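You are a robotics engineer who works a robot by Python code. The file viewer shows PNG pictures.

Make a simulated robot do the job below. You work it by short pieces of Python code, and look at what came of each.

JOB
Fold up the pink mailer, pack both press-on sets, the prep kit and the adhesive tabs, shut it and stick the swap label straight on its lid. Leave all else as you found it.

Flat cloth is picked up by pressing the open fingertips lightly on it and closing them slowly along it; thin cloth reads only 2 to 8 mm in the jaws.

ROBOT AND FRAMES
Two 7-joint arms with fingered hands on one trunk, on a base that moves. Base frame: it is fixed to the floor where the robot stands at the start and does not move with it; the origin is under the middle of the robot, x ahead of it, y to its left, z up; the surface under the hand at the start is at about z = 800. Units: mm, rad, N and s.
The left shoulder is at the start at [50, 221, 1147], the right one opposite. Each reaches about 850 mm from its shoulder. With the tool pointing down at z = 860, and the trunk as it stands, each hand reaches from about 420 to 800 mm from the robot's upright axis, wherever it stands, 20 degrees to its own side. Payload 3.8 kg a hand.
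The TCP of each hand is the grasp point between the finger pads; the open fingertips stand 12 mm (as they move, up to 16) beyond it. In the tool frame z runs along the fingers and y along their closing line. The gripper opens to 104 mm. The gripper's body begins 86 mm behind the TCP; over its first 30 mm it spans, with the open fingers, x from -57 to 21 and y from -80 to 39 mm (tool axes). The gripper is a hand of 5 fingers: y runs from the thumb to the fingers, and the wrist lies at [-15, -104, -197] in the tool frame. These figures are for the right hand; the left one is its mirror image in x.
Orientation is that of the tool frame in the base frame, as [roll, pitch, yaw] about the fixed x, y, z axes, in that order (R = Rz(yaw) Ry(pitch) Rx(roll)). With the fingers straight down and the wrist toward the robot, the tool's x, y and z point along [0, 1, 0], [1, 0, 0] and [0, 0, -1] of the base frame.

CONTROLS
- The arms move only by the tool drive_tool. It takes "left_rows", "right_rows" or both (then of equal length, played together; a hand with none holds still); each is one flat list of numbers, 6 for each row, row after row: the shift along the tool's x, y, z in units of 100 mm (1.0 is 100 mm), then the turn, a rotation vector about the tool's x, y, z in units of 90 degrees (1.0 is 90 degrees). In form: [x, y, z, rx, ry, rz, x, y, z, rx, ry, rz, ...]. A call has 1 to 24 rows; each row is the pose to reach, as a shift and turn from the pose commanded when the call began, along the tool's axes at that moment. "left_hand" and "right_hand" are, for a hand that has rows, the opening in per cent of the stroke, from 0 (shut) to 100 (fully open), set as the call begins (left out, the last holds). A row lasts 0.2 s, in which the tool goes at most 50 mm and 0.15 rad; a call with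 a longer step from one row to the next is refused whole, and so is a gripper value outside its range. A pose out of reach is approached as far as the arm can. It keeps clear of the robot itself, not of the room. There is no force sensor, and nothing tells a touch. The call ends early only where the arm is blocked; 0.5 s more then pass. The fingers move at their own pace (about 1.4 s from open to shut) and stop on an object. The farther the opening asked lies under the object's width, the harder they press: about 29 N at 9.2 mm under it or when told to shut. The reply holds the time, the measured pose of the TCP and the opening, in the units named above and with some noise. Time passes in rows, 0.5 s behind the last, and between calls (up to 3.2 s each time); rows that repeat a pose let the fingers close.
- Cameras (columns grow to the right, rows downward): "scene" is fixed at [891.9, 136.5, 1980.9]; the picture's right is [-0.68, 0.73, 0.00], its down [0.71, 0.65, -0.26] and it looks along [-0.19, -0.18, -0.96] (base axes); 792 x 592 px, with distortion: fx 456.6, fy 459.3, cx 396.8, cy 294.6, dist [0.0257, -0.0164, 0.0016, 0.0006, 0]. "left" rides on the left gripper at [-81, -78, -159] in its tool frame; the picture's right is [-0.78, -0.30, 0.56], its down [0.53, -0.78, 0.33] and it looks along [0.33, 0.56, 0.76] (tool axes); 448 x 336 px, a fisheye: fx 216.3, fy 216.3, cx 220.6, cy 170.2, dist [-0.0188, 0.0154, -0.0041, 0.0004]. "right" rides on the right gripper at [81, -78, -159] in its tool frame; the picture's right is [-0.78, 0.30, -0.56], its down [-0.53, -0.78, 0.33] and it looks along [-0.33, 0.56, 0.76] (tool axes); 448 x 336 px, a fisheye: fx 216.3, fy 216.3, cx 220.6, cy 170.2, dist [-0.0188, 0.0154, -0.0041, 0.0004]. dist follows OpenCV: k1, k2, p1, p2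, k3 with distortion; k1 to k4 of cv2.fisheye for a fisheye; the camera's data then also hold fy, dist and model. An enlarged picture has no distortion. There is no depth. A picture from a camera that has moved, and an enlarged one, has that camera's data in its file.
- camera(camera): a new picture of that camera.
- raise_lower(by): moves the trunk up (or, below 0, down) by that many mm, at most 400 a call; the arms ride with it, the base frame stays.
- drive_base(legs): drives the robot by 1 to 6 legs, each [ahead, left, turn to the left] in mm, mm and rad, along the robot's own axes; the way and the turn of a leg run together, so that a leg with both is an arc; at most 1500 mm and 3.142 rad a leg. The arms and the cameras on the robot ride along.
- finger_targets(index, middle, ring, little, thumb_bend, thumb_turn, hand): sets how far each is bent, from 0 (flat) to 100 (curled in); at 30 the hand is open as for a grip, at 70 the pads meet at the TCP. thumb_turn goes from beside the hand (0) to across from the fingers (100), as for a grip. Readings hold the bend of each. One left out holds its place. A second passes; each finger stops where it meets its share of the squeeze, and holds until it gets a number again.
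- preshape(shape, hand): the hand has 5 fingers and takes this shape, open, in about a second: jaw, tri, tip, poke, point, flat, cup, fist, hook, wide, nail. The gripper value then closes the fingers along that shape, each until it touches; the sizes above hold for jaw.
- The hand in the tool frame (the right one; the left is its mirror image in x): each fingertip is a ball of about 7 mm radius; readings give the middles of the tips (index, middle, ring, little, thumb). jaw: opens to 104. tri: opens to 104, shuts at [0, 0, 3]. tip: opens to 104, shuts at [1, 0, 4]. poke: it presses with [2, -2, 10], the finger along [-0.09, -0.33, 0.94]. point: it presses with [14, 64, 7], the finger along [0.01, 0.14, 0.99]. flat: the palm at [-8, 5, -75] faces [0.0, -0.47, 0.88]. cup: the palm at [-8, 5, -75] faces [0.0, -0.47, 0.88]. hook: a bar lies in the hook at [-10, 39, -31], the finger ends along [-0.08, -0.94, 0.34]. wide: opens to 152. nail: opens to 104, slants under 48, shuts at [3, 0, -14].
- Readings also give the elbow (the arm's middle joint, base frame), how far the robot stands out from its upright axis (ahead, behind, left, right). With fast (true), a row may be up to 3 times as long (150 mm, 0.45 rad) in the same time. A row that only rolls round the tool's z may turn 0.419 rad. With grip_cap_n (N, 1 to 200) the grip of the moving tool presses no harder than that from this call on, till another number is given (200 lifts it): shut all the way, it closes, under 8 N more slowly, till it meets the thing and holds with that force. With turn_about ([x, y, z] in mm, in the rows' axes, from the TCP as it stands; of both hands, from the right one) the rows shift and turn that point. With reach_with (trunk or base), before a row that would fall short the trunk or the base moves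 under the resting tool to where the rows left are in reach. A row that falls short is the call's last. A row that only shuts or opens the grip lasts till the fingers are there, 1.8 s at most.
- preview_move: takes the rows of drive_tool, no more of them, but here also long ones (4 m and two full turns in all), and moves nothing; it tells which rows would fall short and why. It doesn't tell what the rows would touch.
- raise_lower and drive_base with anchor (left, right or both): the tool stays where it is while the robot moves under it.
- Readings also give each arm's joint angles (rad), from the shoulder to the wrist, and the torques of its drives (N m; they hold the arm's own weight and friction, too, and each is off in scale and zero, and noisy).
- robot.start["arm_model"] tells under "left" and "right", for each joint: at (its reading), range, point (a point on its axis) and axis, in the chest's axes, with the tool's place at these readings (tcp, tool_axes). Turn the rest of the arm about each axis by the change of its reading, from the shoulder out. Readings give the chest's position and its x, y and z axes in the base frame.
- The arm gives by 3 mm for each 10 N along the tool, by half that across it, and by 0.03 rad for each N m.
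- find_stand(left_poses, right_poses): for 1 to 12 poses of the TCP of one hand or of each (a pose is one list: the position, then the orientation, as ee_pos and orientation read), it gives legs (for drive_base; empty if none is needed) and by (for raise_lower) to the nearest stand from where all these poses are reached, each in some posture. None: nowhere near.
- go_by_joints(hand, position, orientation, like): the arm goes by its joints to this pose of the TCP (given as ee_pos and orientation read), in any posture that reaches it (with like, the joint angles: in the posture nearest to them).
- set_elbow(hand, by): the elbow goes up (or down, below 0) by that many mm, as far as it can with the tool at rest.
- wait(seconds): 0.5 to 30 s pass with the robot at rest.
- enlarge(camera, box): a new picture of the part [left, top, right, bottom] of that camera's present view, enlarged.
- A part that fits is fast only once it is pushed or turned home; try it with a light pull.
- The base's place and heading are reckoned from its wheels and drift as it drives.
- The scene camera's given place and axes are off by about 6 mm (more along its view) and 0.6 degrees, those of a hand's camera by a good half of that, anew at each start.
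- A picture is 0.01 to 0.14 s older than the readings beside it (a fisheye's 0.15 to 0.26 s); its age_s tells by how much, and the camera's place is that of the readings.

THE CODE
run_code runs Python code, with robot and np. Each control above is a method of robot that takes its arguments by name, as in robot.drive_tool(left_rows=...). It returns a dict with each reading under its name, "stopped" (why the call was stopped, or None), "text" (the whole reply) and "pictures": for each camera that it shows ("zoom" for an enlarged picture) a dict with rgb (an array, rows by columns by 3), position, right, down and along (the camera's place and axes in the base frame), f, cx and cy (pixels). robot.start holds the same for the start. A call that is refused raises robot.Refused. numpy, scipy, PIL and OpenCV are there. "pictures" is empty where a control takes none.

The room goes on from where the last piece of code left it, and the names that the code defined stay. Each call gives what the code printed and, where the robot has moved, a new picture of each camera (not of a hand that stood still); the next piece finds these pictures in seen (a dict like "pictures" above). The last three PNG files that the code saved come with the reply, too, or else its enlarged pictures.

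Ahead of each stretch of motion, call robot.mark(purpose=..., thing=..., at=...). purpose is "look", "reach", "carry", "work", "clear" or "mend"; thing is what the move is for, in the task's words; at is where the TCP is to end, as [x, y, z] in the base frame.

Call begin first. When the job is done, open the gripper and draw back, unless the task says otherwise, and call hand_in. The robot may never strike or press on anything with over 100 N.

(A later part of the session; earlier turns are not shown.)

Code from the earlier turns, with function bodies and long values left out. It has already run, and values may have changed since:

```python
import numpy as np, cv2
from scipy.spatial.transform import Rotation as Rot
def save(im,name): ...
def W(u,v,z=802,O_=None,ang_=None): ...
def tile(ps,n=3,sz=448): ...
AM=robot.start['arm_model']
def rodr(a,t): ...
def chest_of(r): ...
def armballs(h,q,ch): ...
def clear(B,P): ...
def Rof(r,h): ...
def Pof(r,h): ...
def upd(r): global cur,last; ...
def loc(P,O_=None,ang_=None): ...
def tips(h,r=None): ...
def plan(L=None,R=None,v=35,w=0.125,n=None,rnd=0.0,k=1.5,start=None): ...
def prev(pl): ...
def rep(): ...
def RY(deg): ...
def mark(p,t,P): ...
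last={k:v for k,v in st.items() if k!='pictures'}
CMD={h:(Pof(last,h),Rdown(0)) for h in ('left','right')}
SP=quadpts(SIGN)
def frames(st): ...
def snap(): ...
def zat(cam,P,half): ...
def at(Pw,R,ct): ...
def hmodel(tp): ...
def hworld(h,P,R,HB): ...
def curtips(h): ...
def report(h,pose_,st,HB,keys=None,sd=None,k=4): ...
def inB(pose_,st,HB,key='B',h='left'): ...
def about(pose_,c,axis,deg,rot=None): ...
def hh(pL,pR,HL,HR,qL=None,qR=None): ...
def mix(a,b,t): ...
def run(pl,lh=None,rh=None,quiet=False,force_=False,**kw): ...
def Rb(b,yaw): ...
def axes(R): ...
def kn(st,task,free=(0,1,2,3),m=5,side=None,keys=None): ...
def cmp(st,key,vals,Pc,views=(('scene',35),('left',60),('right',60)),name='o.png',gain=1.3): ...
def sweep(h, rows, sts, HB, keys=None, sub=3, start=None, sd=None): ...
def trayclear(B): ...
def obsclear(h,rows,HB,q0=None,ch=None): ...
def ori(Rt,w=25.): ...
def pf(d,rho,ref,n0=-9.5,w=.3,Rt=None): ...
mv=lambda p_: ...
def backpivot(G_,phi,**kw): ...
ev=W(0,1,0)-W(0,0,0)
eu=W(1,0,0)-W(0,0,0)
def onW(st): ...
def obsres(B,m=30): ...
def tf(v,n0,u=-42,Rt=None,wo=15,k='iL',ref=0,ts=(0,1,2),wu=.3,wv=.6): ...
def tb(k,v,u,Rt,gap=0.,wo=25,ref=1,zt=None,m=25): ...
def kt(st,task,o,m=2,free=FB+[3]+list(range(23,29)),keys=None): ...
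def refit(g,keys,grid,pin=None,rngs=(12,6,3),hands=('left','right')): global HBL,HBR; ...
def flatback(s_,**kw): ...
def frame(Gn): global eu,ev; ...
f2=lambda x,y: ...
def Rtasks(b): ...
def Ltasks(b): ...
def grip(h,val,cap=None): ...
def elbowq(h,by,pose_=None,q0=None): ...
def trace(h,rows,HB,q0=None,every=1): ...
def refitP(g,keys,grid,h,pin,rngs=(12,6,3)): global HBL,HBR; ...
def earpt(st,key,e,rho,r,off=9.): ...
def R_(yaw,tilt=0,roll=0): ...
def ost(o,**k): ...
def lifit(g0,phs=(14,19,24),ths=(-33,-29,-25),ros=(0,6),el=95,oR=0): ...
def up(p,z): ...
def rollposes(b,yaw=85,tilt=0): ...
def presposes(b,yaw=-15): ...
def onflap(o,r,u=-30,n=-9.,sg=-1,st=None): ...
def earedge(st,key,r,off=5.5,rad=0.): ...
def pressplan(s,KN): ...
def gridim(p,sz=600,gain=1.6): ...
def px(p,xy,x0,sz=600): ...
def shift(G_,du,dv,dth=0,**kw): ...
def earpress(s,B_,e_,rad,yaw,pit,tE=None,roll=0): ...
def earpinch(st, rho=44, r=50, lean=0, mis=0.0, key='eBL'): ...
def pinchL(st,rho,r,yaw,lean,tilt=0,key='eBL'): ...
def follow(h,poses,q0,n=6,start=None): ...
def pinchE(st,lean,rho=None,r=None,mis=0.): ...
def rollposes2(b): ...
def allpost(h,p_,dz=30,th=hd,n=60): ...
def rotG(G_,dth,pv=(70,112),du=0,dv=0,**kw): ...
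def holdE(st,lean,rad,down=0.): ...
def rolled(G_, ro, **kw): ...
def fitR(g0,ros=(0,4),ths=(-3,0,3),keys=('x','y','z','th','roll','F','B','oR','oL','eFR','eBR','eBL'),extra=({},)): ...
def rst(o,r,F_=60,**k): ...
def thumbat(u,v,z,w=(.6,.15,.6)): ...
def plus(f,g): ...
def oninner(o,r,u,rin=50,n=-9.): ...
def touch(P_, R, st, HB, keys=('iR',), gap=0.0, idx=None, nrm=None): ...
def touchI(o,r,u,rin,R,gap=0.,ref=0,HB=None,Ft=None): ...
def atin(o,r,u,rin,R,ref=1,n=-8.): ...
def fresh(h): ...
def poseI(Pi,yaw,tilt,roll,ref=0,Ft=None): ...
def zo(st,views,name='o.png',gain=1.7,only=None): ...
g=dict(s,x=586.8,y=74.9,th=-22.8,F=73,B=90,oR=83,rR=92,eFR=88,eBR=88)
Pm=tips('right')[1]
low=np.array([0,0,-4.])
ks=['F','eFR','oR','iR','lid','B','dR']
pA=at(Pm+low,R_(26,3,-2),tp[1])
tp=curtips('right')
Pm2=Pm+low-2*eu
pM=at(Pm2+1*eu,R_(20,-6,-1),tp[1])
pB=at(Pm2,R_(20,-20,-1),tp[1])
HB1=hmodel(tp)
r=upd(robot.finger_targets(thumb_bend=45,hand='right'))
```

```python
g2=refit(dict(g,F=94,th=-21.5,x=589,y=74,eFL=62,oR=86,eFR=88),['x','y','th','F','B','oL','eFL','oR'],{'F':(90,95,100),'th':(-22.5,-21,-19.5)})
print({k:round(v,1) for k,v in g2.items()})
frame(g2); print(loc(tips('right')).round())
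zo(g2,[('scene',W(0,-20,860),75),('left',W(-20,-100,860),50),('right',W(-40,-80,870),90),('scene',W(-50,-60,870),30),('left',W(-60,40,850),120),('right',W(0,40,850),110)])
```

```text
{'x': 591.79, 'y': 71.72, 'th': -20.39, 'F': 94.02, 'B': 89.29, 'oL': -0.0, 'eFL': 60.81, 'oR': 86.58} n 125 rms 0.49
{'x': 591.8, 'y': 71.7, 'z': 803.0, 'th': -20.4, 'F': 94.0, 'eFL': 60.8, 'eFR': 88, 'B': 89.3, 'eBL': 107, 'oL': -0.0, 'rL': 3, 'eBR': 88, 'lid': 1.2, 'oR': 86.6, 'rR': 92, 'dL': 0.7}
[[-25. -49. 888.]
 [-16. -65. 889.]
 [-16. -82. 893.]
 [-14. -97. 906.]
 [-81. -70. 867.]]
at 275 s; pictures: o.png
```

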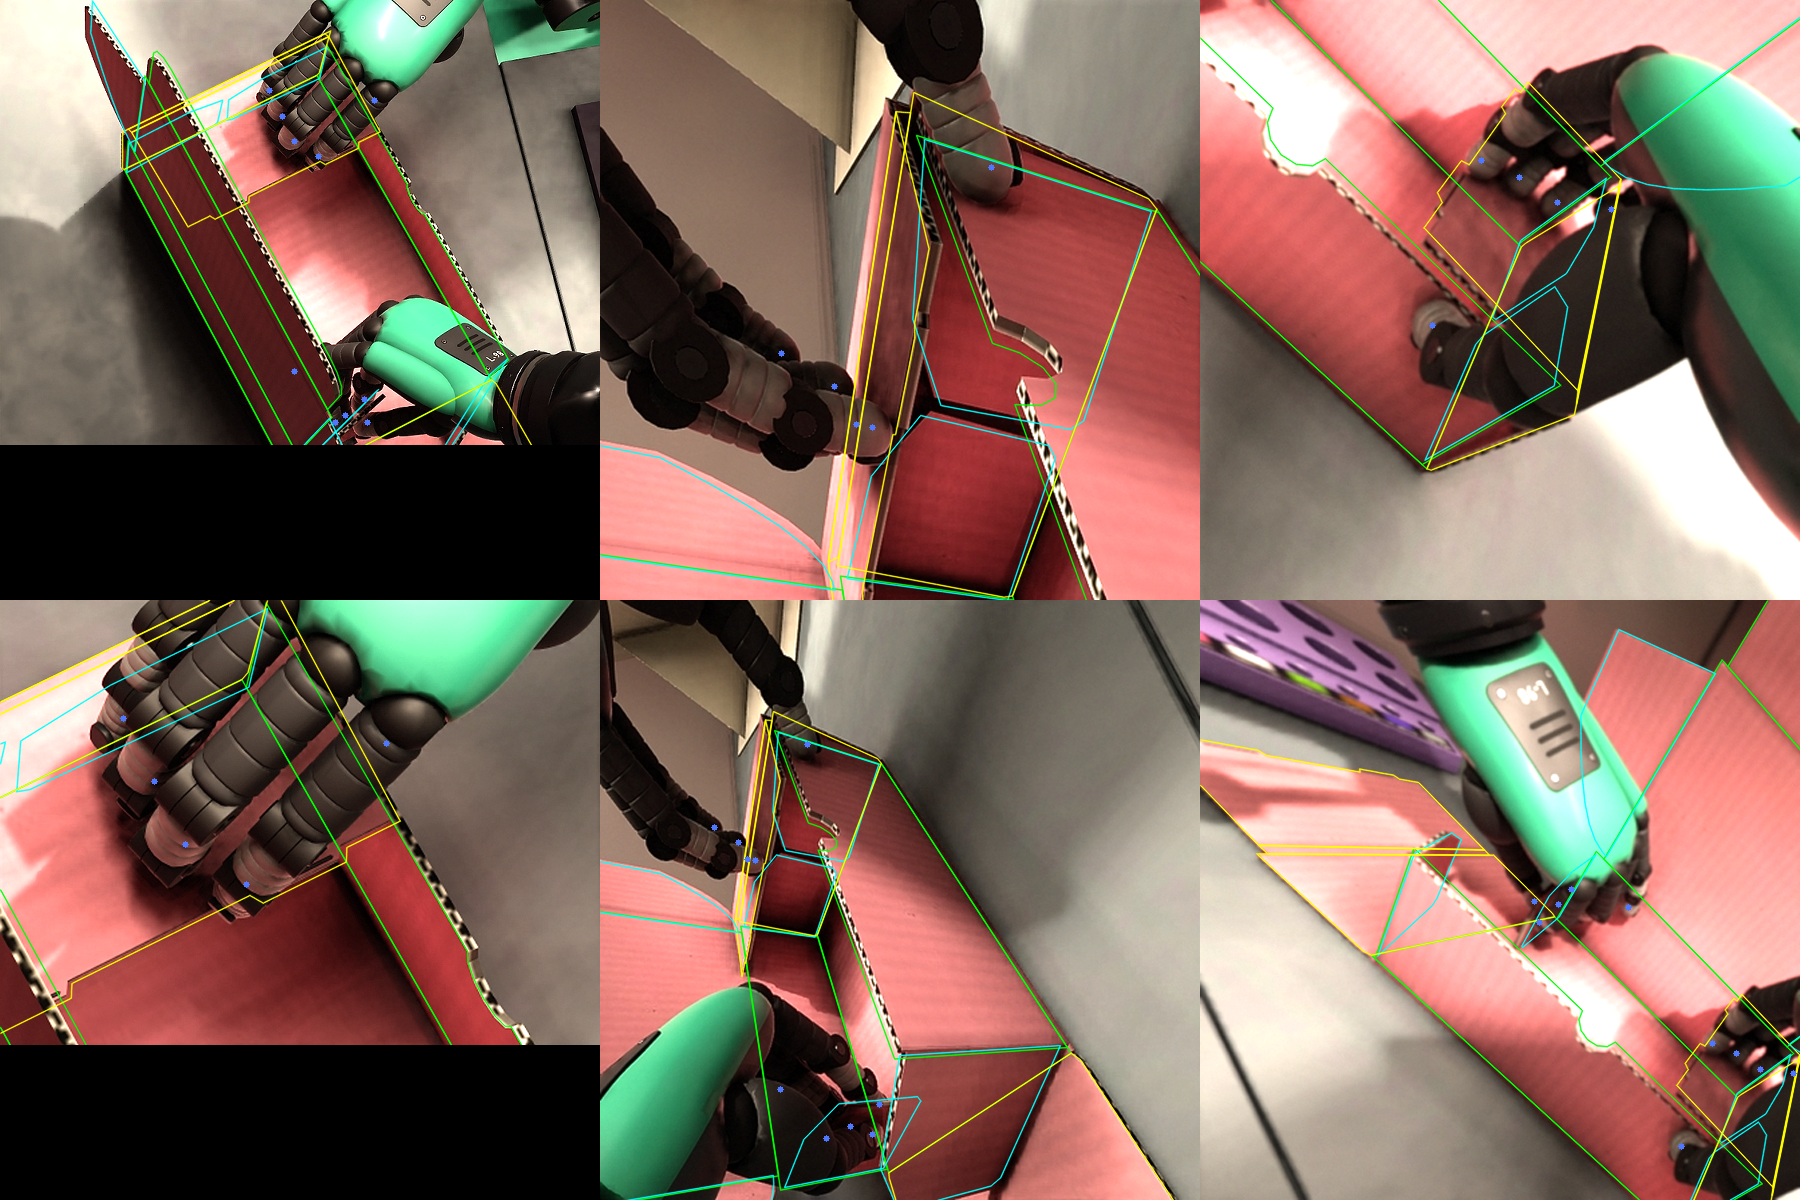

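```python
s=dict(g2); g=dict(g2)
print(np.array(AM['right']['range']).T)
def RL(yaw,lu=0,lv=0): # hand yawed, then leant: lu>0 wrist toward -u, lv>0 wrist toward -v
    return rodr(eu,np.radians(lv))@rodr(ev,-np.radians(lu))@RY(yaw)
print(axes(RL(60,20,0)),axes(RL(60,0,20)))
ch=chest_of(last)
res=[]
for yw in (55,65,75,85):
  for lu in (0,15,30,45):
    row=[]
    for lv in (-25,-10,5):
        R=RL(yw,lu,lv); P=W(-5,-115,835)
        mid=(W(-25,-85,865),mix(CMD['right'],(P,R),.6)[1])
        o=follow('right',[mid,(P,R)],last['right_joint angles'],n=8)
        row.append('%4.0f m%.2f c%3d'%(o[-1][0],o[-1][1],min(o[0][2],o[1][2])))
    print(yw,lu,row,o[-1][3].round(2))
```

```text
[[-1.15 -0.4  -2.57  0.03 -2.86 -2.01 -3.  ]
 [ 2.97  2.57  2.57  2.51  2.86  2.01  3.  ]]
('y', [0.47, 0.87, 0.17], 'z', [0.34, -0.0, -0.94]) ('y', [0.5, 0.81, 0.3], 'z', [0.0, 0.34, -0.94])
55 0 ['   0 m0.00 c 65', '   0 m0.12 c 40', '   0 m0.19 c  9'] [ 1.53  0.1  -1.84  1.24 -1.8   0.55 -2.81]
55 15 ['   0 m0.22 c 65', '   0 m0.39 c 44', '   0 m0.35 c 21'] [ 1.57  0.12 -1.96  1.43 -2.51  0.53 -2.18]
55 30 ['   0 m0.26 c 65', '   0 m0.16 c 50', ' 168 m0.00 c 64'] [ 2.08 -0.03 -2.53  1.6  -2.86  0.68 -1.33]
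55 45 ['   0 m0.05 c 65', '   2 m0.00 c 70', '  43 m0.00 c110'] [ 1.96 -0.4  -2.55  1.53 -2.86  0.95 -1.2 ]
65 0 [' 137 m0.00 c 62', ' 105 m0.00 c 46', ' 111 m0.00 c 30'] [ 1.8   0.11 -2.21  1.22 -1.39  0.31 -3.  ]
65 15 ['   0 m0.00 c 65', '   0 m0.19 c 42', '   0 m0.49 c 26'] [ 1.67  0.08 -2.08  1.38 -2.29  0.35 -2.39]
65 30 ['   0 m0.25 c 66', '   0 m0.31 c 50', '  68 m0.00 c 21'] [ 1.1   0.23 -1.48  1.51 -2.86  0.67 -2.75]
65 45 ['   0 m0.19 c 67', '   3 m0.00 c 66', '  49 m0.00 c120'] [ 1.99 -0.4  -2.55  1.51 -2.86  0.82 -1.34]
75 0 [' 260 m0.00 c 65', ' 262 m0.00 c 47', ' 271 m0.00 c 31'] [ 1.93  0.32 -2.27  1.35 -1.51  0.32 -3.  ]
75 15 [' 140 m0.00 c 66', '  59 m0.00 c 55', '   0 m0.19 c 38'] [ 1.87 -0.07 -2.37  1.32 -1.85  0.06 -2.65]
75 30 ['   0 m0.00 c 68', '   0 m0.34 c 56', '   0 m0.02 c 27'] [ 1.65  0.1  -2.1   1.48 -2.84  0.42 -2.16]
75 45 ['   0 m0.24 c 69', '   0 m0.01 c 57', '  52 m0.00 c132'] [ 2.01 -0.4  -2.55  1.49 -2.86  0.68 -1.49]
85 0 [' 322 m0.00 c 65', ' 331 m0.00 c 44', ' 299 m0.00 c 30'] [ 1.83  0.36 -2.05  1.4  -1.83  0.37 -3.  ]
85 15 [' 282 m0.00 c 67', ' 207 m0.00 c 54', '   0 m0.00 c 39'] [ 1.96 -0.21 -2.57  1.25 -2.38 -0.19 -2.05]
85 30 [' 108 m0.00 c 70', '   0 m0.00 c 62', '   0 m0.19 c 38'] [ 1.75  0.05 -2.2   1.43 -2.67  0.27 -2.33]
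85 45 ['   0 m0.00 c 71', '   0 m0.20 c 66', ' 189 m0.00 c 18'] [ 1.23  0.23 -1.64  1.52 -2.86  0.57 -3.  ]
at 275 s; pictures: none, as the robot has not moved
```

```python
pa=(CMD['right'][0]-8*eu-2*ev+[0,0,1.0],CMD['right'][1])
pl=plan(R=[pa],v=6); prev(pl)
mark('work','front wall of the pink mailer',pa[0])
run(pl)
print(fresh('right').round(1),last['right_bend']); print(loc(tips('right')).round())
snap()
g2=refit(dict(g,F=88),['x','y','th','F','B','oL','eFL','oR'],{'F':(84,88,93),'th':(-22,-20.4)})
print({k:round(v,1) for k,v in g2.items()})
zo(g2,[('scene',W(0,-20,860),75),('left',W(-20,-100,860),50),('right',W(-40,-80,870),90)])
```

```text
PREVIEW every row is in reach
right fingertips at the last pose, as now bent (base frame): [[546.0, 35.0, 888.0], [548.0, 16.0, 889.0], [543.0, 1.0, 893.0], [539.0, -14.0, 906.0], [485.0, 35.0, 868.0]]
L loc [ 18.8  97.1 839.9] dev [ 0.5  0.4 13.2] drot [ 0.1 -0.6  0.2] open 0.2 q [ 0.72  1.24 -0.85  1.47  2.04 -0.78 -1.88] elb [ 290.  412. 1095.]
R loc [-63.3 -68.1 879.5] dev [ 0.1 -1.2  1.4] drot [-0.3 -0.4  0. ] open 69.3 q [ 1.42 -0.07 -1.78  1.57 -2.87  1.32 -1.53] elb [ 237. -275. 1096.]
  sign clr 54 chest [-0.9, -0.8, 1182.6] t 275.6 stopped None
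[[  5.8  37.9   3.2]
 [-13.   41.9   3.9]
 [-28.4  38.3  -1.4]
 [-43.8  39.7 -14.4]
 [ -2.2 -46.3   1.4]] [46.0, 43.0, 47.0, 47.0, 42.0, 100.0]
[[ -30.  -52.  890.]
 [ -21.  -68.  891.]
 [ -21.  -84.  895.]
 [ -20. -100.  908.]
 [-103.  -83.  862.]]
{'x': 590.83, 'y': 71.42, 'th': -20.61, 'F': 75.94, 'B': 88.49, 'oL': 12.61, 'eFL': 59.17, 'oR': 85.75} n 141 rms 0.59
{'x': 590.8, 'y': 71.4, 'z': 803.0, 'th': -20.6, 'F': 75.9, 'eFL': 59.2, 'eFR': 88, 'B': 88.5, 'eBL': 107, 'oL': 12.6, 'rL': 3, 'eBR': 88, 'lid': 1.2, 'oR': 85.8, 'rR': 92, 'dL': 0.7}
at 276 s; pictures: scene, right, o.png
```

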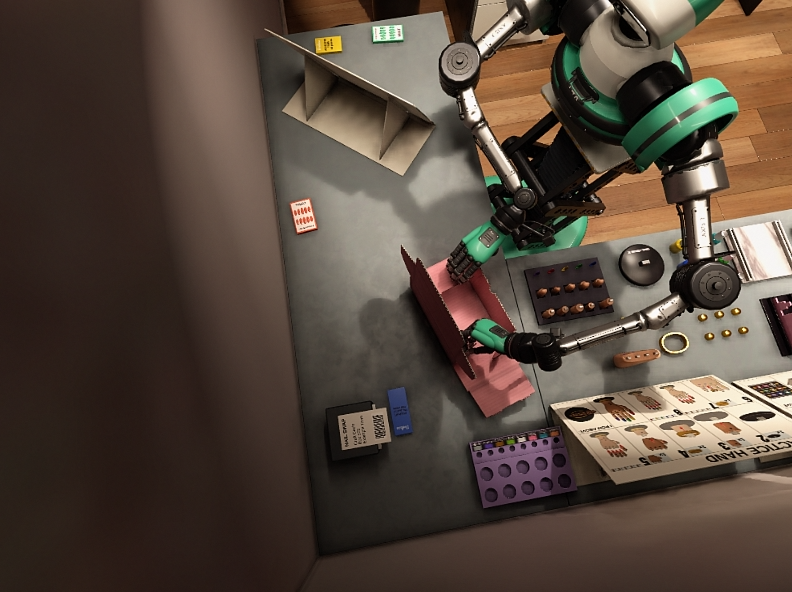

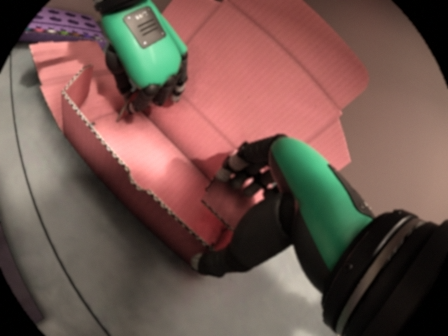

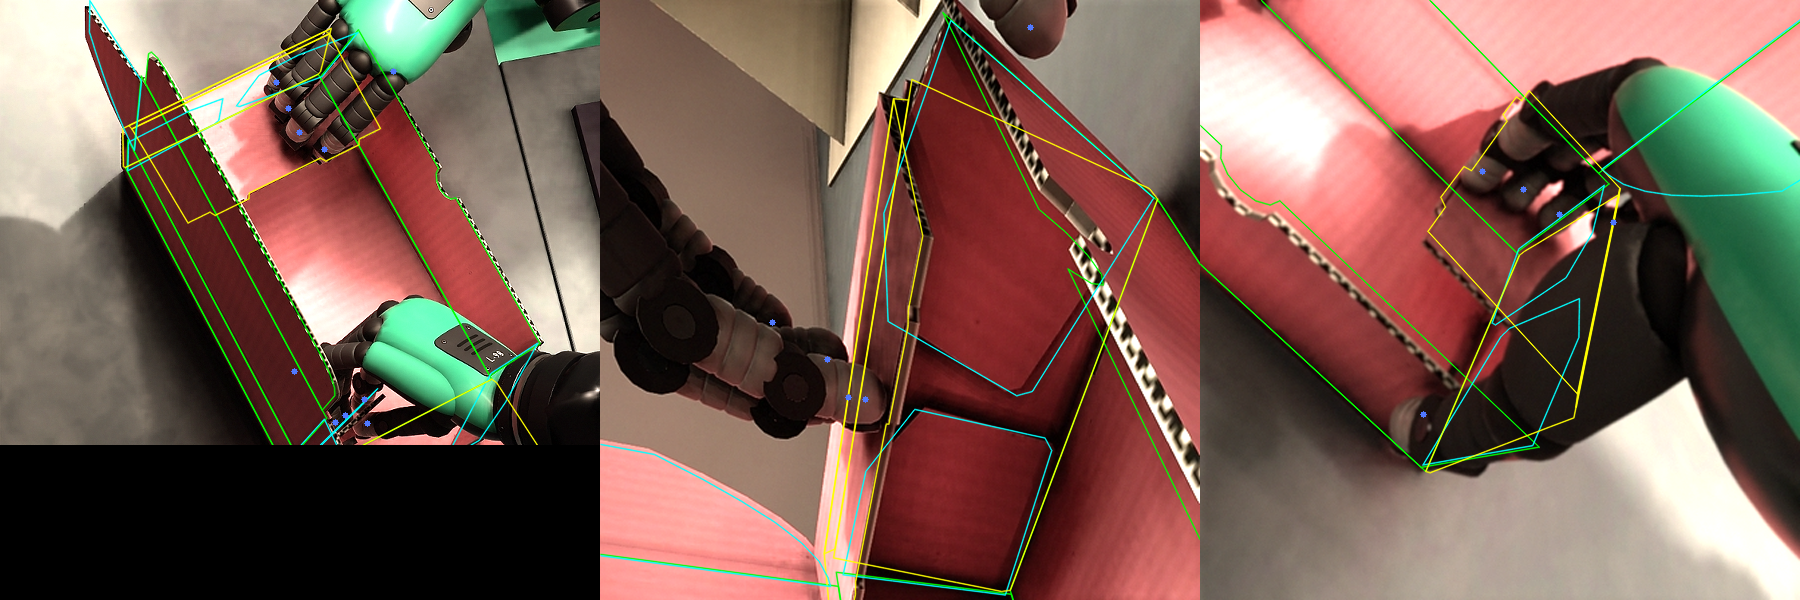

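```python
s=dict(g2); g=dict(g2); frame(g)
P0,R0=CMD['right']
pa=(P0+6.5*eu+1.5*ev+[0,0,-1.5],R0)
pb=(P0+11.5*eu+2*ev+[0,0,-8],R0)
pc=about((P0+13*eu+2*ev+[0,0,-19],R0),P0+13*eu+2*ev+[0,0,-19]+R0@np.array([0,-40,2.]),R0[:,0],0)
pl=plan(R=[(P0,R0)],n=2); pl2=plan(R=[pa,pb,pc],v=4.5,rnd=0.4); pl={'right':pl['right']+pl2['right']}
print(len(pl['right'])); prev(pl)
mark('work','right side wall of the pink mailer',pc[0])
run(pl,rh=42)
print(fresh('right').round(1),last['right_bend']); print(loc(tips('right')).round())
snap()
g2=refit(dict(g,F=87,rR=108),['x','y','th','F','B','oL','eFL','oR'],{'F':(78,84,88,93),'th':(-20.6,-19)})
print({k:round(v,1) for k,v in g2.items()})
zo(g2,[('scene',W(0,-20,860),75),('left',W(-20,-100,860),50),('right',W(-40,-80,870),90)])
```

```text
10
PREVIEW every row is in reach
right fingertips at the last pose, as now bent (base frame): [[559.0, 32.0, 869.0], [562.0, 14.0, 870.0], [556.0, -2.0, 874.0], [552.0, -17.0, 887.0], [479.0, 29.0, 842.0]]
L loc [ 19.  98. 840.] dev [ 0.3  0.7 13.3] drot [ 0.  -0.7  0.2] open 0.2 q [ 0.72  1.24 -0.85  1.47  2.04 -0.78 -1.88] elb [ 293.  412. 1093.]
R loc [-51.6 -65.1 863.8] dev [-2.3 -0.6  4.7] drot [-0.4 -0.6  0. ] open 47.2 q [ 1.43 -0.09 -1.83  1.5  -2.85  1.26 -1.5 ] elb [ 239. -269. 1100.]
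  sign clr 57 chest [-2.1, -0.1, 1183.4] t 278.2 stopped None
[[  5.   27.6   2.7]
 [-11.8  31.5   3.3]
 [-28.3  24.5  -1.1]
 [-43.6  27.7 -13.5]
 [  0.2 -33.9   2.7]] [55.0, 52.0, 57.0, 57.0, 53.0, 100.0]
[[ -28.  -52.  871.]
 [ -19.  -67.  872.]
 [ -22.  -85.  874.]
 [ -18. -100.  887.]
 [ -81.  -75.  849.]]
{'x': 591.78, 'y': 71.82, 'th': -20.41, 'F': 91.74, 'B': 88.57, 'oL': 3.51, 'eFL': 64.28, 'oR': 86.59} n 167 rms 0.52
{'x': 591.8, 'y': 71.8, 'z': 803.0, 'th': -20.4, 'F': 91.7, 'eFL': 64.3, 'eFR': 88, 'B': 88.6, 'eBL': 107, 'oL': 3.5, 'rL': 3, 'eBR': 88, 'lid': 1.2, 'oR': 86.6, 'rR': 108, 'dL': 0.7}
at 278 s; pictures: scene, right, o.png
```

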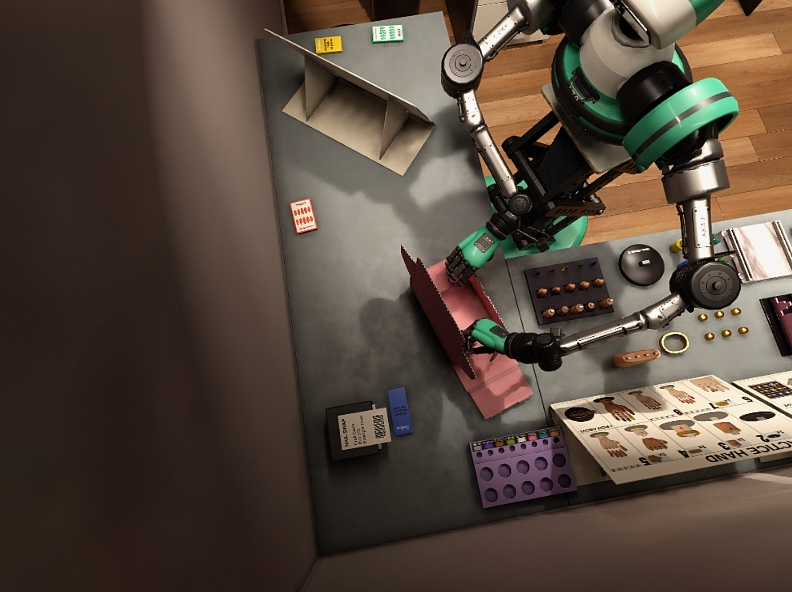

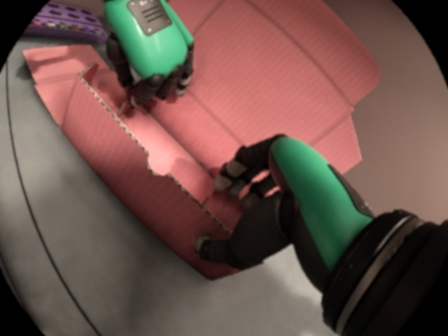

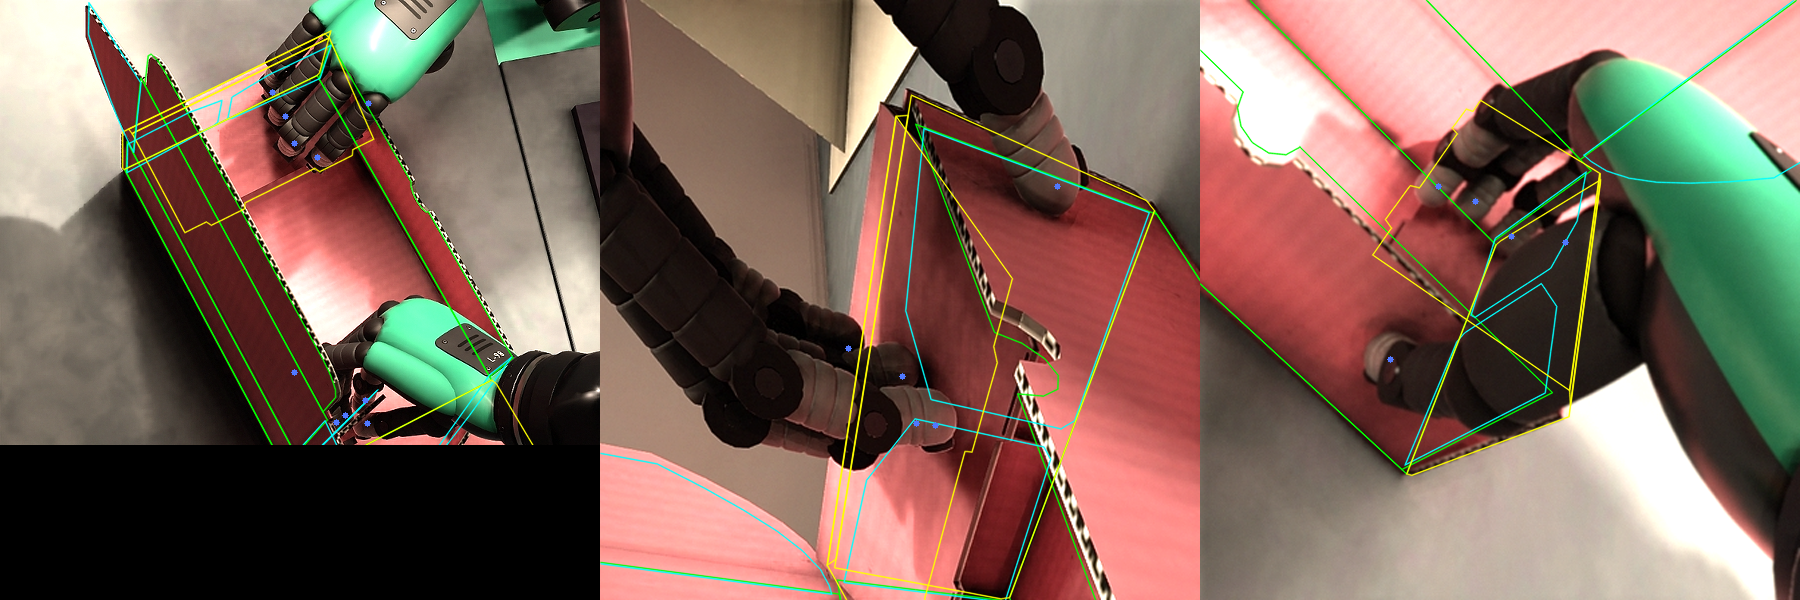

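```python
s=dict(g2); g=dict(g2); frame(g)
mark('work','right side wall of the pink mailer',W(-5,-115,840))
r=upd(robot.finger_targets(thumb_bend=17,hand='right')); print(r['right_bend'],r['stopped'])
print(fresh('right').round(1)); print(loc(tips('right')).round()); rep()
snap()
g2=refit(dict(g,F=85,rR=118),['x','y','th','F','B','oL','eFL','oR'],{'F':(78,84,88,92)})
print({k:round(v,1) for k,v in g2.items()})
zo(g2,[('scene',W(0,-20,860),75),('left',W(-20,-100,860),50),('right',W(-40,-80,870),90)])
```

```text
[55.0, 52.0, 58.0, 57.0, 7.0, 100.0] None
[[  5.   27.6   2.7]
 [-11.8  31.5   3.3]
 [-28.4  23.6  -1.4]
 [-43.6  27.7 -13.5]
 [ -5.9 -73.   -6.1]]
[[ -27.  -52.  870.]
 [ -18.  -67.  872.]
 [ -22.  -85.  874.]
 [ -18. -100.  887.]
 [-116.  -92.  843.]]
L loc [ 18.8  97.  839.9] dev [ 0.5  0.4 13.2] drot [-0.1 -0.5  0.2] open 0.2 q [ 0.72  1.24 -0.85  1.47  2.04 -0.78 -1.88] elb [ 290.  412. 1094.]
R loc [-50.7 -65.  863.2] dev [-0.4  0.1  4.1] drot [-0.5 -0.6  0.1] open 85.6 q [ 1.43 -0.09 -1.83  1.49 -2.86  1.25 -1.5 ] elb [ 239. -269. 1100.]
  sign clr 56 chest [-1.9, -1.5, 1182.0] t 279.3 stopped None
{'x': 591.52, 'y': 71.17, 'th': -20.25, 'F': 82.16, 'B': 88.51, 'oL': 11.84, 'eFL': 59.51, 'oR': 88.67} n 141 rms 0.69
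{'x': 591.5, 'y': 71.2, 'z': 803.0, 'th': -20.3, 'F': 82.2, 'eFL': 59.5, 'eFR': 88, 'B': 88.5, 'eBL': 107, 'oL': 11.8, 'rL': 3, 'eBR': 88, 'lid': 1.2, 'oR': 88.7, 'rR': 118, 'dL': 0.7}
at 279 s; pictures: scene, right, o.png
```

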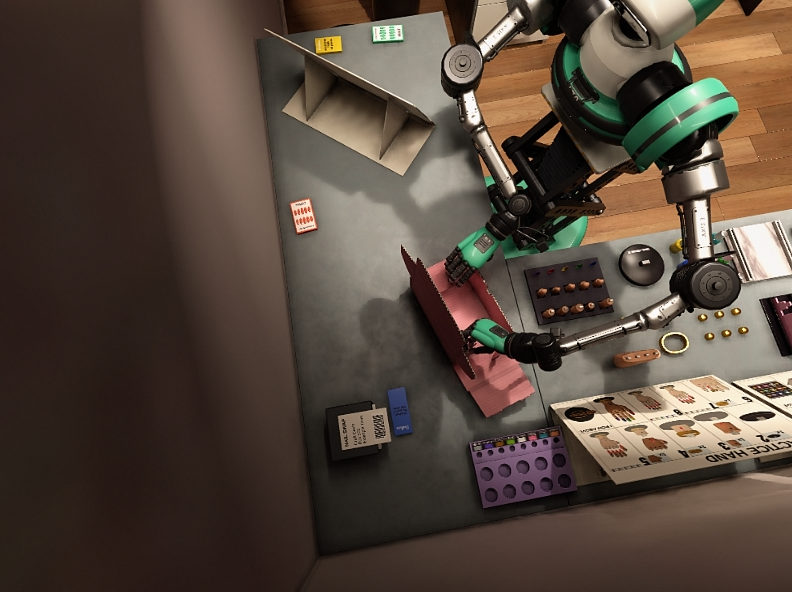

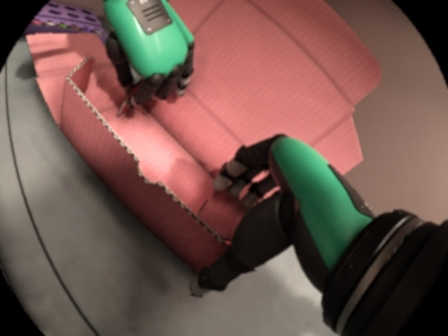

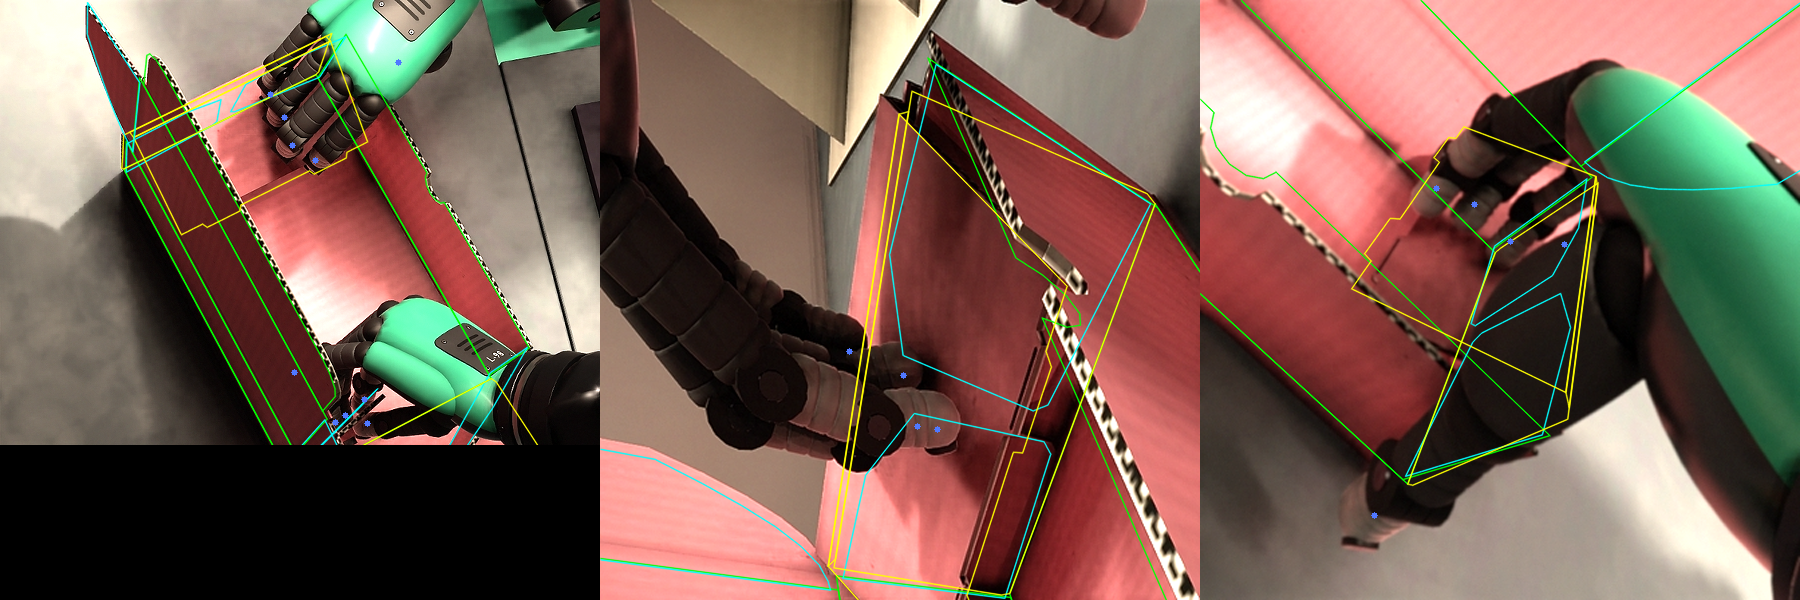

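```python
s=dict(g2); g=dict(g2); frame(g)
def stphi(phi,o=88.5): 
    r=phi+180-o-90; return dict(g,oR=o,sR=min(90,r-92),iR=r-min(90,r-92),eFR=89,eBR=89)
st0=stphi(28); print(st0['sR'],st0['iR'])
tp=curtips('right'); HB1=hmodel(tp)
print(inB((Pof(last,'right'),Rof(last,'right')),st0,HB1,'iR','right').round(1))
def place(R,st,u,rin,tp,n=-9.,ids=(0,1,2,3),ref=1):
    Rr,t=frames(st)['iR']; Pw=t+Rr@np.array([u,-(198.5+rin),n]); P=Pw-R@tp[ref]
    L=(P+tp[list(ids)]@R.T-t)@Rr; return (P+Rr[:,2]*(n-L[:,2].max()),R)
K=[(28,18,19,-7,-18,58),(32,30,21,-8,-14,57),(37,44,24,-9,-8,55),(43,58,26,-9,-2,53),(50,72,28,-8,4,51)]
ks=['F','eFR','oR','sR','iR','lid','B','dR','base']
Ps=[]
for phi,yw,lu,lv,u,rin in K:
    st=stphi(phi); p_=place(RL(yw,lu,lv),st,u,rin,tp); Ps.append(p_)
    print(phi,loc(p_[0]).round(),report('right',p_,st,HB1,ks,k=8)); print('   ',inB(p_,st,HB1,'iR','right').round().tolist(), loc(hworld('right',*p_,HB1)[4,:3]).round())
print(loc(CMD['right'][0]),np.degrees(Rot.from_matrix(Ps[0][1].T@CMD['right'][1]).as_rotvec()))
o=follow('right',Ps,last['right_joint angles']); print([x[:3] for x in o],o[-1][3].round(2))
print(hh(CMD['left'],Ps[-1],hmodel(curtips('left')),HB1),hh(CMD['left'],Ps[1],hmodel(curtips('left')),HB1))
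```

```text
-62.5 92.0
[[ -26.8 -225.3   70.2]
 [ -18.1 -219.3   56.5]
 [ -22.  -212.5   39.2]
 [ -17.9 -217.3   20.4]
 [-116.3 -182.7   47.7]]
28 [ -51. -119.  934.] ['0:iR -0', '10:iR 1', '9:iR 6', '1:iR 15', '16:iR 16', '8:iR 16', '15:iR 19', '14:iR 27']
    [[-27.0, -260.0, -9.0], [-18.0, -256.0, -24.0], [-22.0, -253.0, -42.0], [-18.0, -262.0, -59.0], [-117.0, -224.0, -40.0]] [-117. -149.  921.]
32 [ -46. -121.  932.] ['0:iR -0', '10:iR 0', '9:iR 4', '1:iR 13', '16:iR 13', '8:iR 14', '15:iR 16', '14:iR 25']
    [[-25.0, -257.0, -9.0], [-14.0, -256.0, -22.0], [-14.0, -253.0, -41.0], [-8.0, -262.0, -57.0], [-105.0, -214.0, -55.0]] [-105. -164.  922.]
37 [ -38. -123.  929.] ['0:iR 0', '10:iR 0', '9:iR 2', '8:iR 10', '16:iR 10', '1:iR 11', '15:iR 12', '14:iR 21']
    [[-22.0, -253.0, -9.0], [-8.0, -254.0, -20.0], [-5.0, -251.0, -38.0], [3.0, -262.0, -53.0], [-84.0, -201.0, -69.0]] [ -84. -179.  924.]
43 [ -27. -123.  926.] ['0:iR -0', '10:iR 0', '9:iR 2', '8:iR 8', '16:iR 8', '1:iR 8', '15:iR 9', '14:iR 18']
    [[-17.0, -249.0, -9.0], [-2.0, -251.0, -17.0], [5.0, -250.0, -35.0], [13.0, -262.0, -48.0], [-60.0, -189.0, -78.0]] [ -60. -189.  927.]
50 [ -16. -122.  923.] ['0:iR 0', '10:iR 1', '9:iR 3', '1:iR 6', '16:iR 6', '8:iR 8', '15:iR 8', '14:iR 16']
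    [[-12.0, -245.0, -9.0], [4.0, -250.0, -15.0], [14.0, -249.0, -32.0], [22.0, -262.0, -44.0], [-34.0, -177.0, -81.0]] [ -34. -193.  930.]
[-50.47 -64.24 859.15] [-3.92 10.87  3.85]
[(np.float64(0.0), np.float64(0.24), 70), (np.float64(0.0), np.float64(0.27), 78), (np.float64(0.0), np.float64(0.32), 73), (np.float64(0.0), np.float64(0.44), 73), (np.float64(0.0), np.float64(0.26), 76)] [ 1.78  0.12 -1.9   1.58 -2.22  0.73 -2.75]
('d 122 L11 R14', [-10.0, 57.0, 896.0], [-7.0, -73.0, 954.0]) ('d 142 L11 R9', [-10.0, 57.0, 896.0], [-24.0, -92.0, 955.0])
at 279 s; pictures: none, as the robot has not moved
```

```python
def stphi(phi,o=88.5,base=None,sd='R'): 
    r=phi+180-o; sp=min(90,r-92); return dict(base or g,**{'o'+sd:o,'s'+sd:sp,'i'+sd:r-sp,'eF'+sd:89,'eB'+sd:89})
st0=stphi(28); print(st0['sR'],st0['iR'])
print(inB((Pof(last,'right'),Rof(last,'right')),st0,HB1,'iR','right').round(1))
K=[(28,18,19,-7,-18,52),(32,30,21,-8,-14,52),(37,44,24,-9,-8,51),(43,58,26,-9,-2,50),(50,72,28,-8,4,49)]
Ps=[]
for phi,yw,lu,lv,u,rin in K:
    st=stphi(phi); p_=place(RL(yw,lu,lv),st,u,rin,tp); Ps.append(p_)
    print(phi,loc(p_[0]).round(),report('right',p_,st,HB1,ks,k=8)); print('   ',inB(p_,st,HB1,'iR','right').round().tolist(), loc(hworld('right',*p_,HB1)[4,:3]).round())
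print(loc(CMD['right'][0]),np.degrees(Rot.from_matrix(Ps[0][1].T@CMD['right'][1]).as_rotvec()), axes(CMD['right'][1]),axes(Ps[0][1]))
o=follow('right',Ps,last['right_joint angles']); print([x[:3] for x in o],o[-1][3].round(2))
print(hh(CMD['left'],Ps[-1],hmodel(curtips('left')),HB1),hh(CMD['left'],Ps[1],hmodel(curtips('left')),HB1))
```

```text
27.5 92.0
[[ -26.8 -262.9  -20.6]
 [ -18.1 -249.2  -14.6]
 [ -22.  -231.9   -7.8]
 [ -17.9 -213.1  -12.6]
 [-116.3 -240.4   22. ]]
28 [-51. -66. 861.] ['2:iR -0', '1:iR 3', '0:iR 6', '3:iR 9', '22:iR 10', '16:iR 14', '32:F 16', '33:F 16']
    [[-27.0, -265.0, -15.0], [-18.0, -251.0, -12.0], [-22.0, -232.0, -9.0], [-18.0, -215.0, -18.0], [-117.0, -234.0, 20.0]] [-117.  -96.  848.]
32 [-46. -74. 857.] ['2:iR -0', '1:iR 3', '0:iR 5', '33:F 7', '32:F 8', '3:iR 9', '22:iR 10', '34:F 11']
    [[-25.0, -263.0, -14.0], [-14.0, -250.0, -12.0], [-14.0, -232.0, -9.0], [-8.0, -215.0, -18.0], [-105.0, -217.0, 30.0]] [-105. -117.  847.]
37 [-38. -84. 853.] ['33:F -3', '32:F -3', '2:iR 0', '0:iR 2', '1:iR 2', '34:oR 6', '31:F 9', '22:iR 11']
    [[-22.0, -260.0, -11.0], [-8.0, -249.0, -11.0], [-5.0, -231.0, -9.0], [3.0, -216.0, -20.0], [-84.0, -200.0, 42.0]] [ -84. -141.  848.]
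43 [-27. -94. 850.] ['0:iR 0', '32:sR 0', '2:iR 1', '31:sR 2', '1:iR 2', '33:oR 9', '10:iR 10', '22:iR 12']
    [[-17.0, -257.0, -9.0], [-2.0, -248.0, -11.0], [5.0, -231.0, -10.0], [13.0, -217.0, -22.0], [-60.0, -188.0, 51.0]] [ -60. -159.  851.]
50 [ -16. -101.  849.] ['0:iR 0', '2:iR 4', '1:iR 5', '31:iR 8', '10:iR 10', '32:oR 12', '30:iR 14', '22:iR 14']
    [[-12.0, -254.0, -9.0], [4.0, -247.0, -14.0], [14.0, -231.0, -13.0], [22.0, -218.0, -26.0], [-34.0, -181.0, 59.0]] [ -34. -172.  856.]
[-50.47 -64.24 859.15] [-3.92 10.87  3.85] ('y', [0.9, 0.28, 0.34], 'z', [0.33, 0.09, -0.94]) ('y', [0.9, 0.34, 0.27], 'z', [0.33, -0.12, -0.94])
[(np.float64(0.0), np.float64(0.15), 70), (np.float64(0.0), np.float64(0.17), 63), (np.float64(0.0), np.float64(0.21), 64), (np.float64(0.0), np.float64(0.31), 64), (np.float64(0.0), np.float64(0.38), 60)] [ 1.7  -0.02 -2.05  1.43 -2.36  0.62 -2.58]
('d 86 L11 R13', [-10.0, 57.0, 896.0], [-14.0, -49.0, 892.0]) ('d 76 L5 R7', [-28.0, 58.0, 886.0], [-31.0, -37.0, 905.0])
at 279 s; pictures: none, as the robot has not moved
```

```python
K=[(31,30,18,3,-20,51),(35,44,19,1,-21,51),(41,58,22,-2,-18,51),(49,72,26,-5,-8,50)]
Ps=[];sts=[]
for phi,yw,lu,lv,u,rin in K:
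    st=stphi(phi); p_=place(RL(yw,lu,lv),st,u,rin,tp,n=-7.5); Ps.append(p_); sts.append(st)
    print(phi,loc(p_[0]).round(),report('right',p_,st,HB1,ks,k=8)); print('   ',inB(p_,st,HB1,'iR','right').round().tolist(), loc(hworld('right',*p_,HB1)[4,:3]).round())
for i in range(3): print(report('right',mix(Ps[i],Ps[i+1],.5),sts[i],HB1,['F','oR','sR','eFR'],k=3))
o=follow('right',Ps,last['right_joint angles']); print([x[:3] for x in o],o[-1][3].round(2))
pl=plan(R=Ps,v=10,w=0.1,rnd=0.8); print(len(pl['right'])); prev(pl); trace('right',pl['right'],HB1)
```

```text
31 [-53. -72. 860.] ['2:iR -1', '1:iR 5', '3:iR 5', '22:iR 8', '0:iR 9', '28:iR 12', '33:F 13', '32:F 13']
    [[-31.0, -262.0, -18.0], [-20.0, -250.0, -14.0], [-20.0, -232.0, -8.0], [-13.0, -214.0, -14.0], [-112.0, -222.0, 29.0]] [-112. -113.  845.]
35 [-51. -81. 856.] ['2:iR -1', '1:iR 4', '33:F 5', '32:F 6', '0:iR 6', '3:iR 7', '22:iR 9', '34:F 12']
    [[-35.0, -259.0, -15.0], [-21.0, -249.0, -13.0], [-17.0, -232.0, -8.0], [-8.0, -216.0, -16.0], [-99.0, -204.0, 41.0]] [ -99. -136.  845.]
41 [-44. -92. 850.] ['2:iR -2', '0:iR 1', '1:iR 2', '32:oR 3', '31:iR 8', '3:iR 9', '22:iR 9', '33:oR 10']
    [[-33.0, -257.0, -10.0], [-18.0, -249.0, -11.0], [-11.0, -232.0, -7.0], [-1.0, -218.0, -18.0], [-78.0, -192.0, 54.0]] [ -78. -157.  846.]
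49 [ -28. -101.  847.] ['0:iR -2', '2:iR 1', '1:iR 2', '31:iR 8', '10:iR 8', '22:iR 12', '32:oR 13', '3:iR 13']
    [[-24.0, -254.0, -7.0], [-8.0, -249.0, -11.0], [2.0, -232.0, -10.0], [11.0, -220.0, -22.0], [-46.0, -184.0, 62.0]] [ -46. -173.  851.]
['33:F 8', '32:F 9', '3:sR 13']
['32:F 2', '33:F 7', '31:F 11']
['31:sR 5', '32:oR 7', '30:sR 16']
[(np.float64(0.0), np.float64(0.1), 60), (np.float64(0.0), np.float64(0.17), 60), (np.float64(0.0), np.float64(0.27), 55), (np.float64(0.0), np.float64(0.38), 64)] [ 1.75 -0.02 -2.11  1.48 -2.4   0.55 -2.43]
12
PREVIEW every row is in reach
right fingertips at the last pose, as now bent (base frame): [[543.0, 9.0, 843.0], [558.0, 3.0, 851.0], [563.0, -12.0, 862.0], [571.0, -14.0, 879.0], [488.0, -75.0, 851.0]]
['58(5) m0.02', '58(5) m0.06', '60(5)', '62(5)', '63(8)', '59(9)', '57(9)', '55(9)', '56(9)', '58(9)', '62(9)', '64(9)'] [ 1.75 -0.02 -2.11  1.48 -2.4   0.56 -2.44] [ 239. -299. 1185.]
at 279 s; pictures: scene
```

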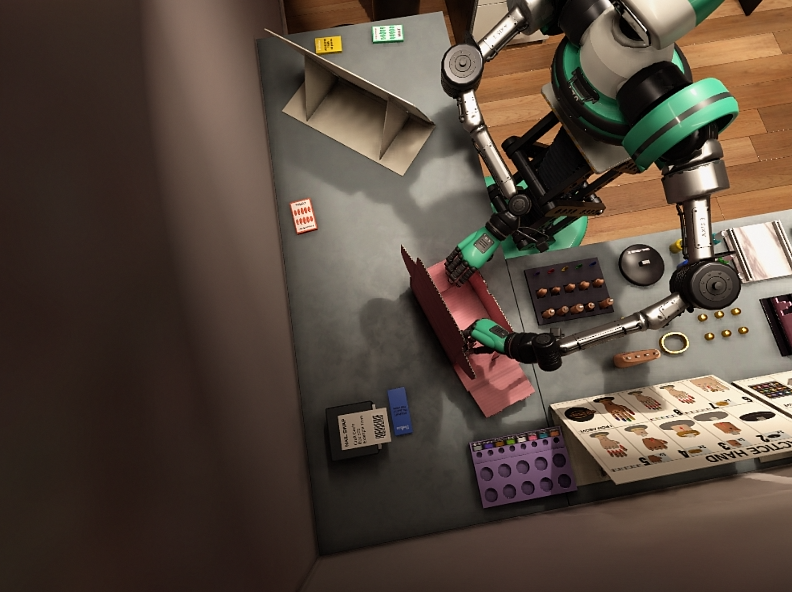

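```python
for by in (-40,-80,-110):
    qq,dz_=elbowq('right',by,Ps[-1],o[-1][3]); print(round(dz_),qq.round(2),round(clear(armballs('right',qq,chest_of(last)),SP)))
mark('work','right side wall of the pink mailer',Ps[-1][0])
rows=pl['right']
run({'right':rows[:7]})
print(fresh('right').round(1)); print(loc(tips('right')).round())
snap()
zo(stphi(38),[('scene',W(0,-20,860),75),('left',W(-20,-100,860),50),('right',W(-40,-80,870),90)])
```

```text
-42 [ 1.59  0.06 -1.93  1.48 -2.42  0.66 -2.64] 41
-81 [ 1.44  0.1  -1.76  1.48 -2.46  0.75 -2.8 ] 34
-113 [ 1.31  0.12 -1.61  1.48 -2.51  0.82 -2.94] 33
L loc [ 18.9  97.7 839.9] dev [ 0.4  0.5 13.2] drot [-0.1 -0.5  0.2] open 0.2 q [ 0.72  1.24 -0.85  1.47  2.04 -0.78 -1.88] elb [ 293.  415. 1093.]
R loc [-49.8 -86.8 857.5] dev [-2.  -0.3  4.3] drot [-0.2 -0.6  0.1] open 85.6 q [ 1.53  0.06 -1.88  1.57 -2.69  0.87 -2.08] elb [ 230. -311. 1123.]
  sign clr 54 chest [-1.9, -0.3, 1182.9] t 281.1 stopped None
[[  5.1  27.5   2.8]
 [-12.3  30.8   3.3]
 [-29.   24.2  -0.7]
 [-44.2  26.5 -12.8]
 [ -6.  -72.8  -4.9]]
[[ -36.  -62.  859.]
 [ -22.  -71.  865.]
 [ -15.  -86.  872.]
 [  -7.  -94.  888.]
 [ -90. -147.  848.]]
at 281 s; pictures: scene, right, o.png
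```

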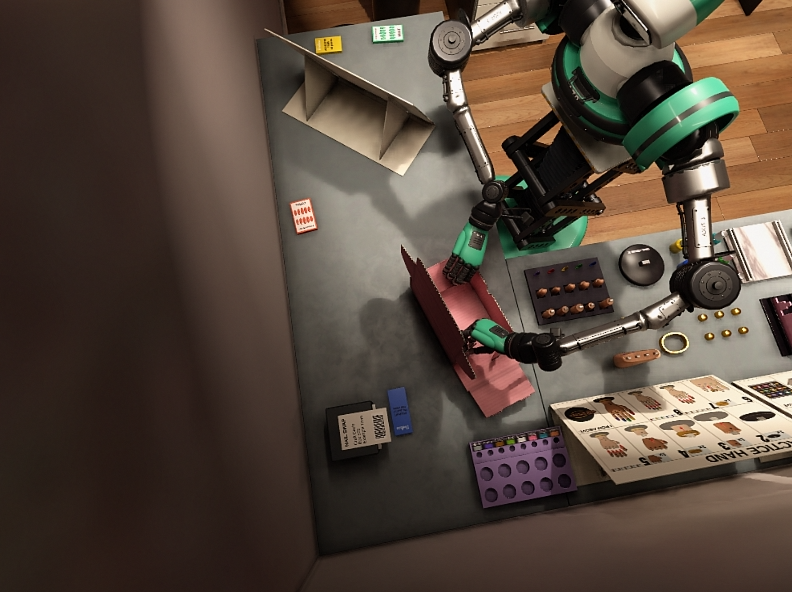

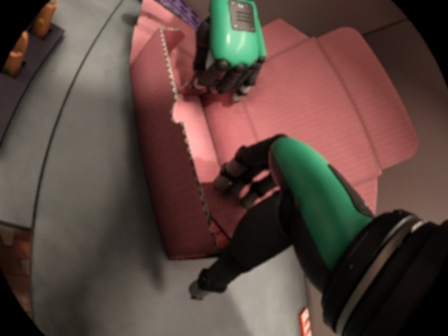

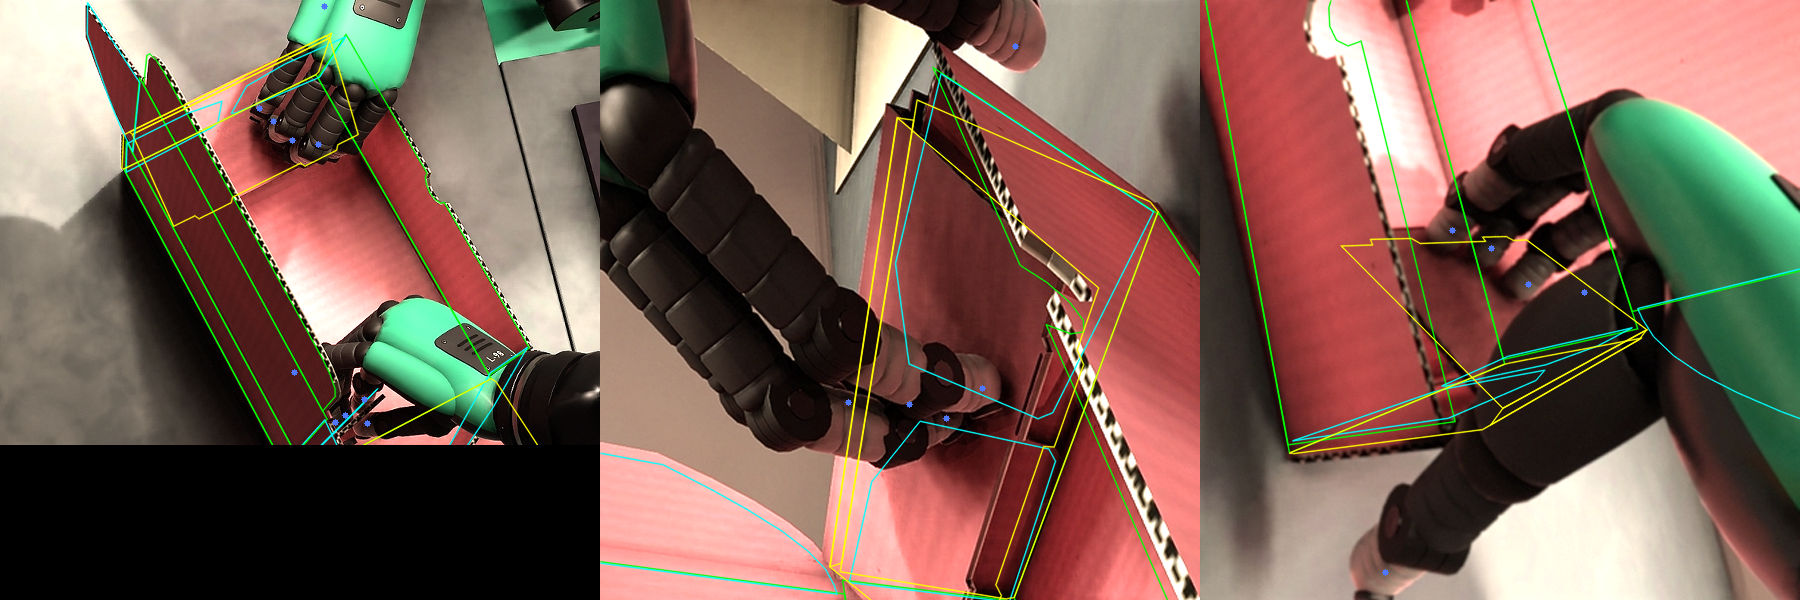

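```python
g2=refit(dict(stphi(31),F=81),['x','y','th','F','B','oL','eFL'],{'F':(77,80,83)})
print({k:round(v,1) for k,v in g2.items()})
ims=[]
for c,P_,hf in [('left',W(-72,-115,877),18),('right',W(-72,-115,870),35),('scene',W(20,-115,878),28),('left',W(40,-100,860),40)]:
    p=zat(c,P_,hf); ims.append(cv2.resize(np.clip(p['rgb']*2.2,0,255).astype('uint8'),None,fx=800/p['rgb'].shape[1],fy=800/p['rgb'].shape[1],interpolation=cv2.INTER_CUBIC))
save(tile(ims,2,800),'o.png')
```

```text
{'x': 592.28, 'y': 71.62, 'th': -20.52, 'F': 81.62, 'B': 88.67, 'oL': 14.35, 'eFL': 58.25} n 123 rms 0.56
{'x': 592.3, 'y': 71.6, 'z': 803.0, 'th': -20.5, 'F': 81.6, 'eFL': 58.2, 'eFR': 89, 'B': 88.7, 'eBL': 107, 'oL': 14.3, 'rL': 3, 'eBR': 89, 'lid': 1.2, 'oR': 88.5, 'rR': 118, 'dL': 0.7, 'sR': 30.5, 'iR': 92.0}
at 281 s; pictures: o.png
```

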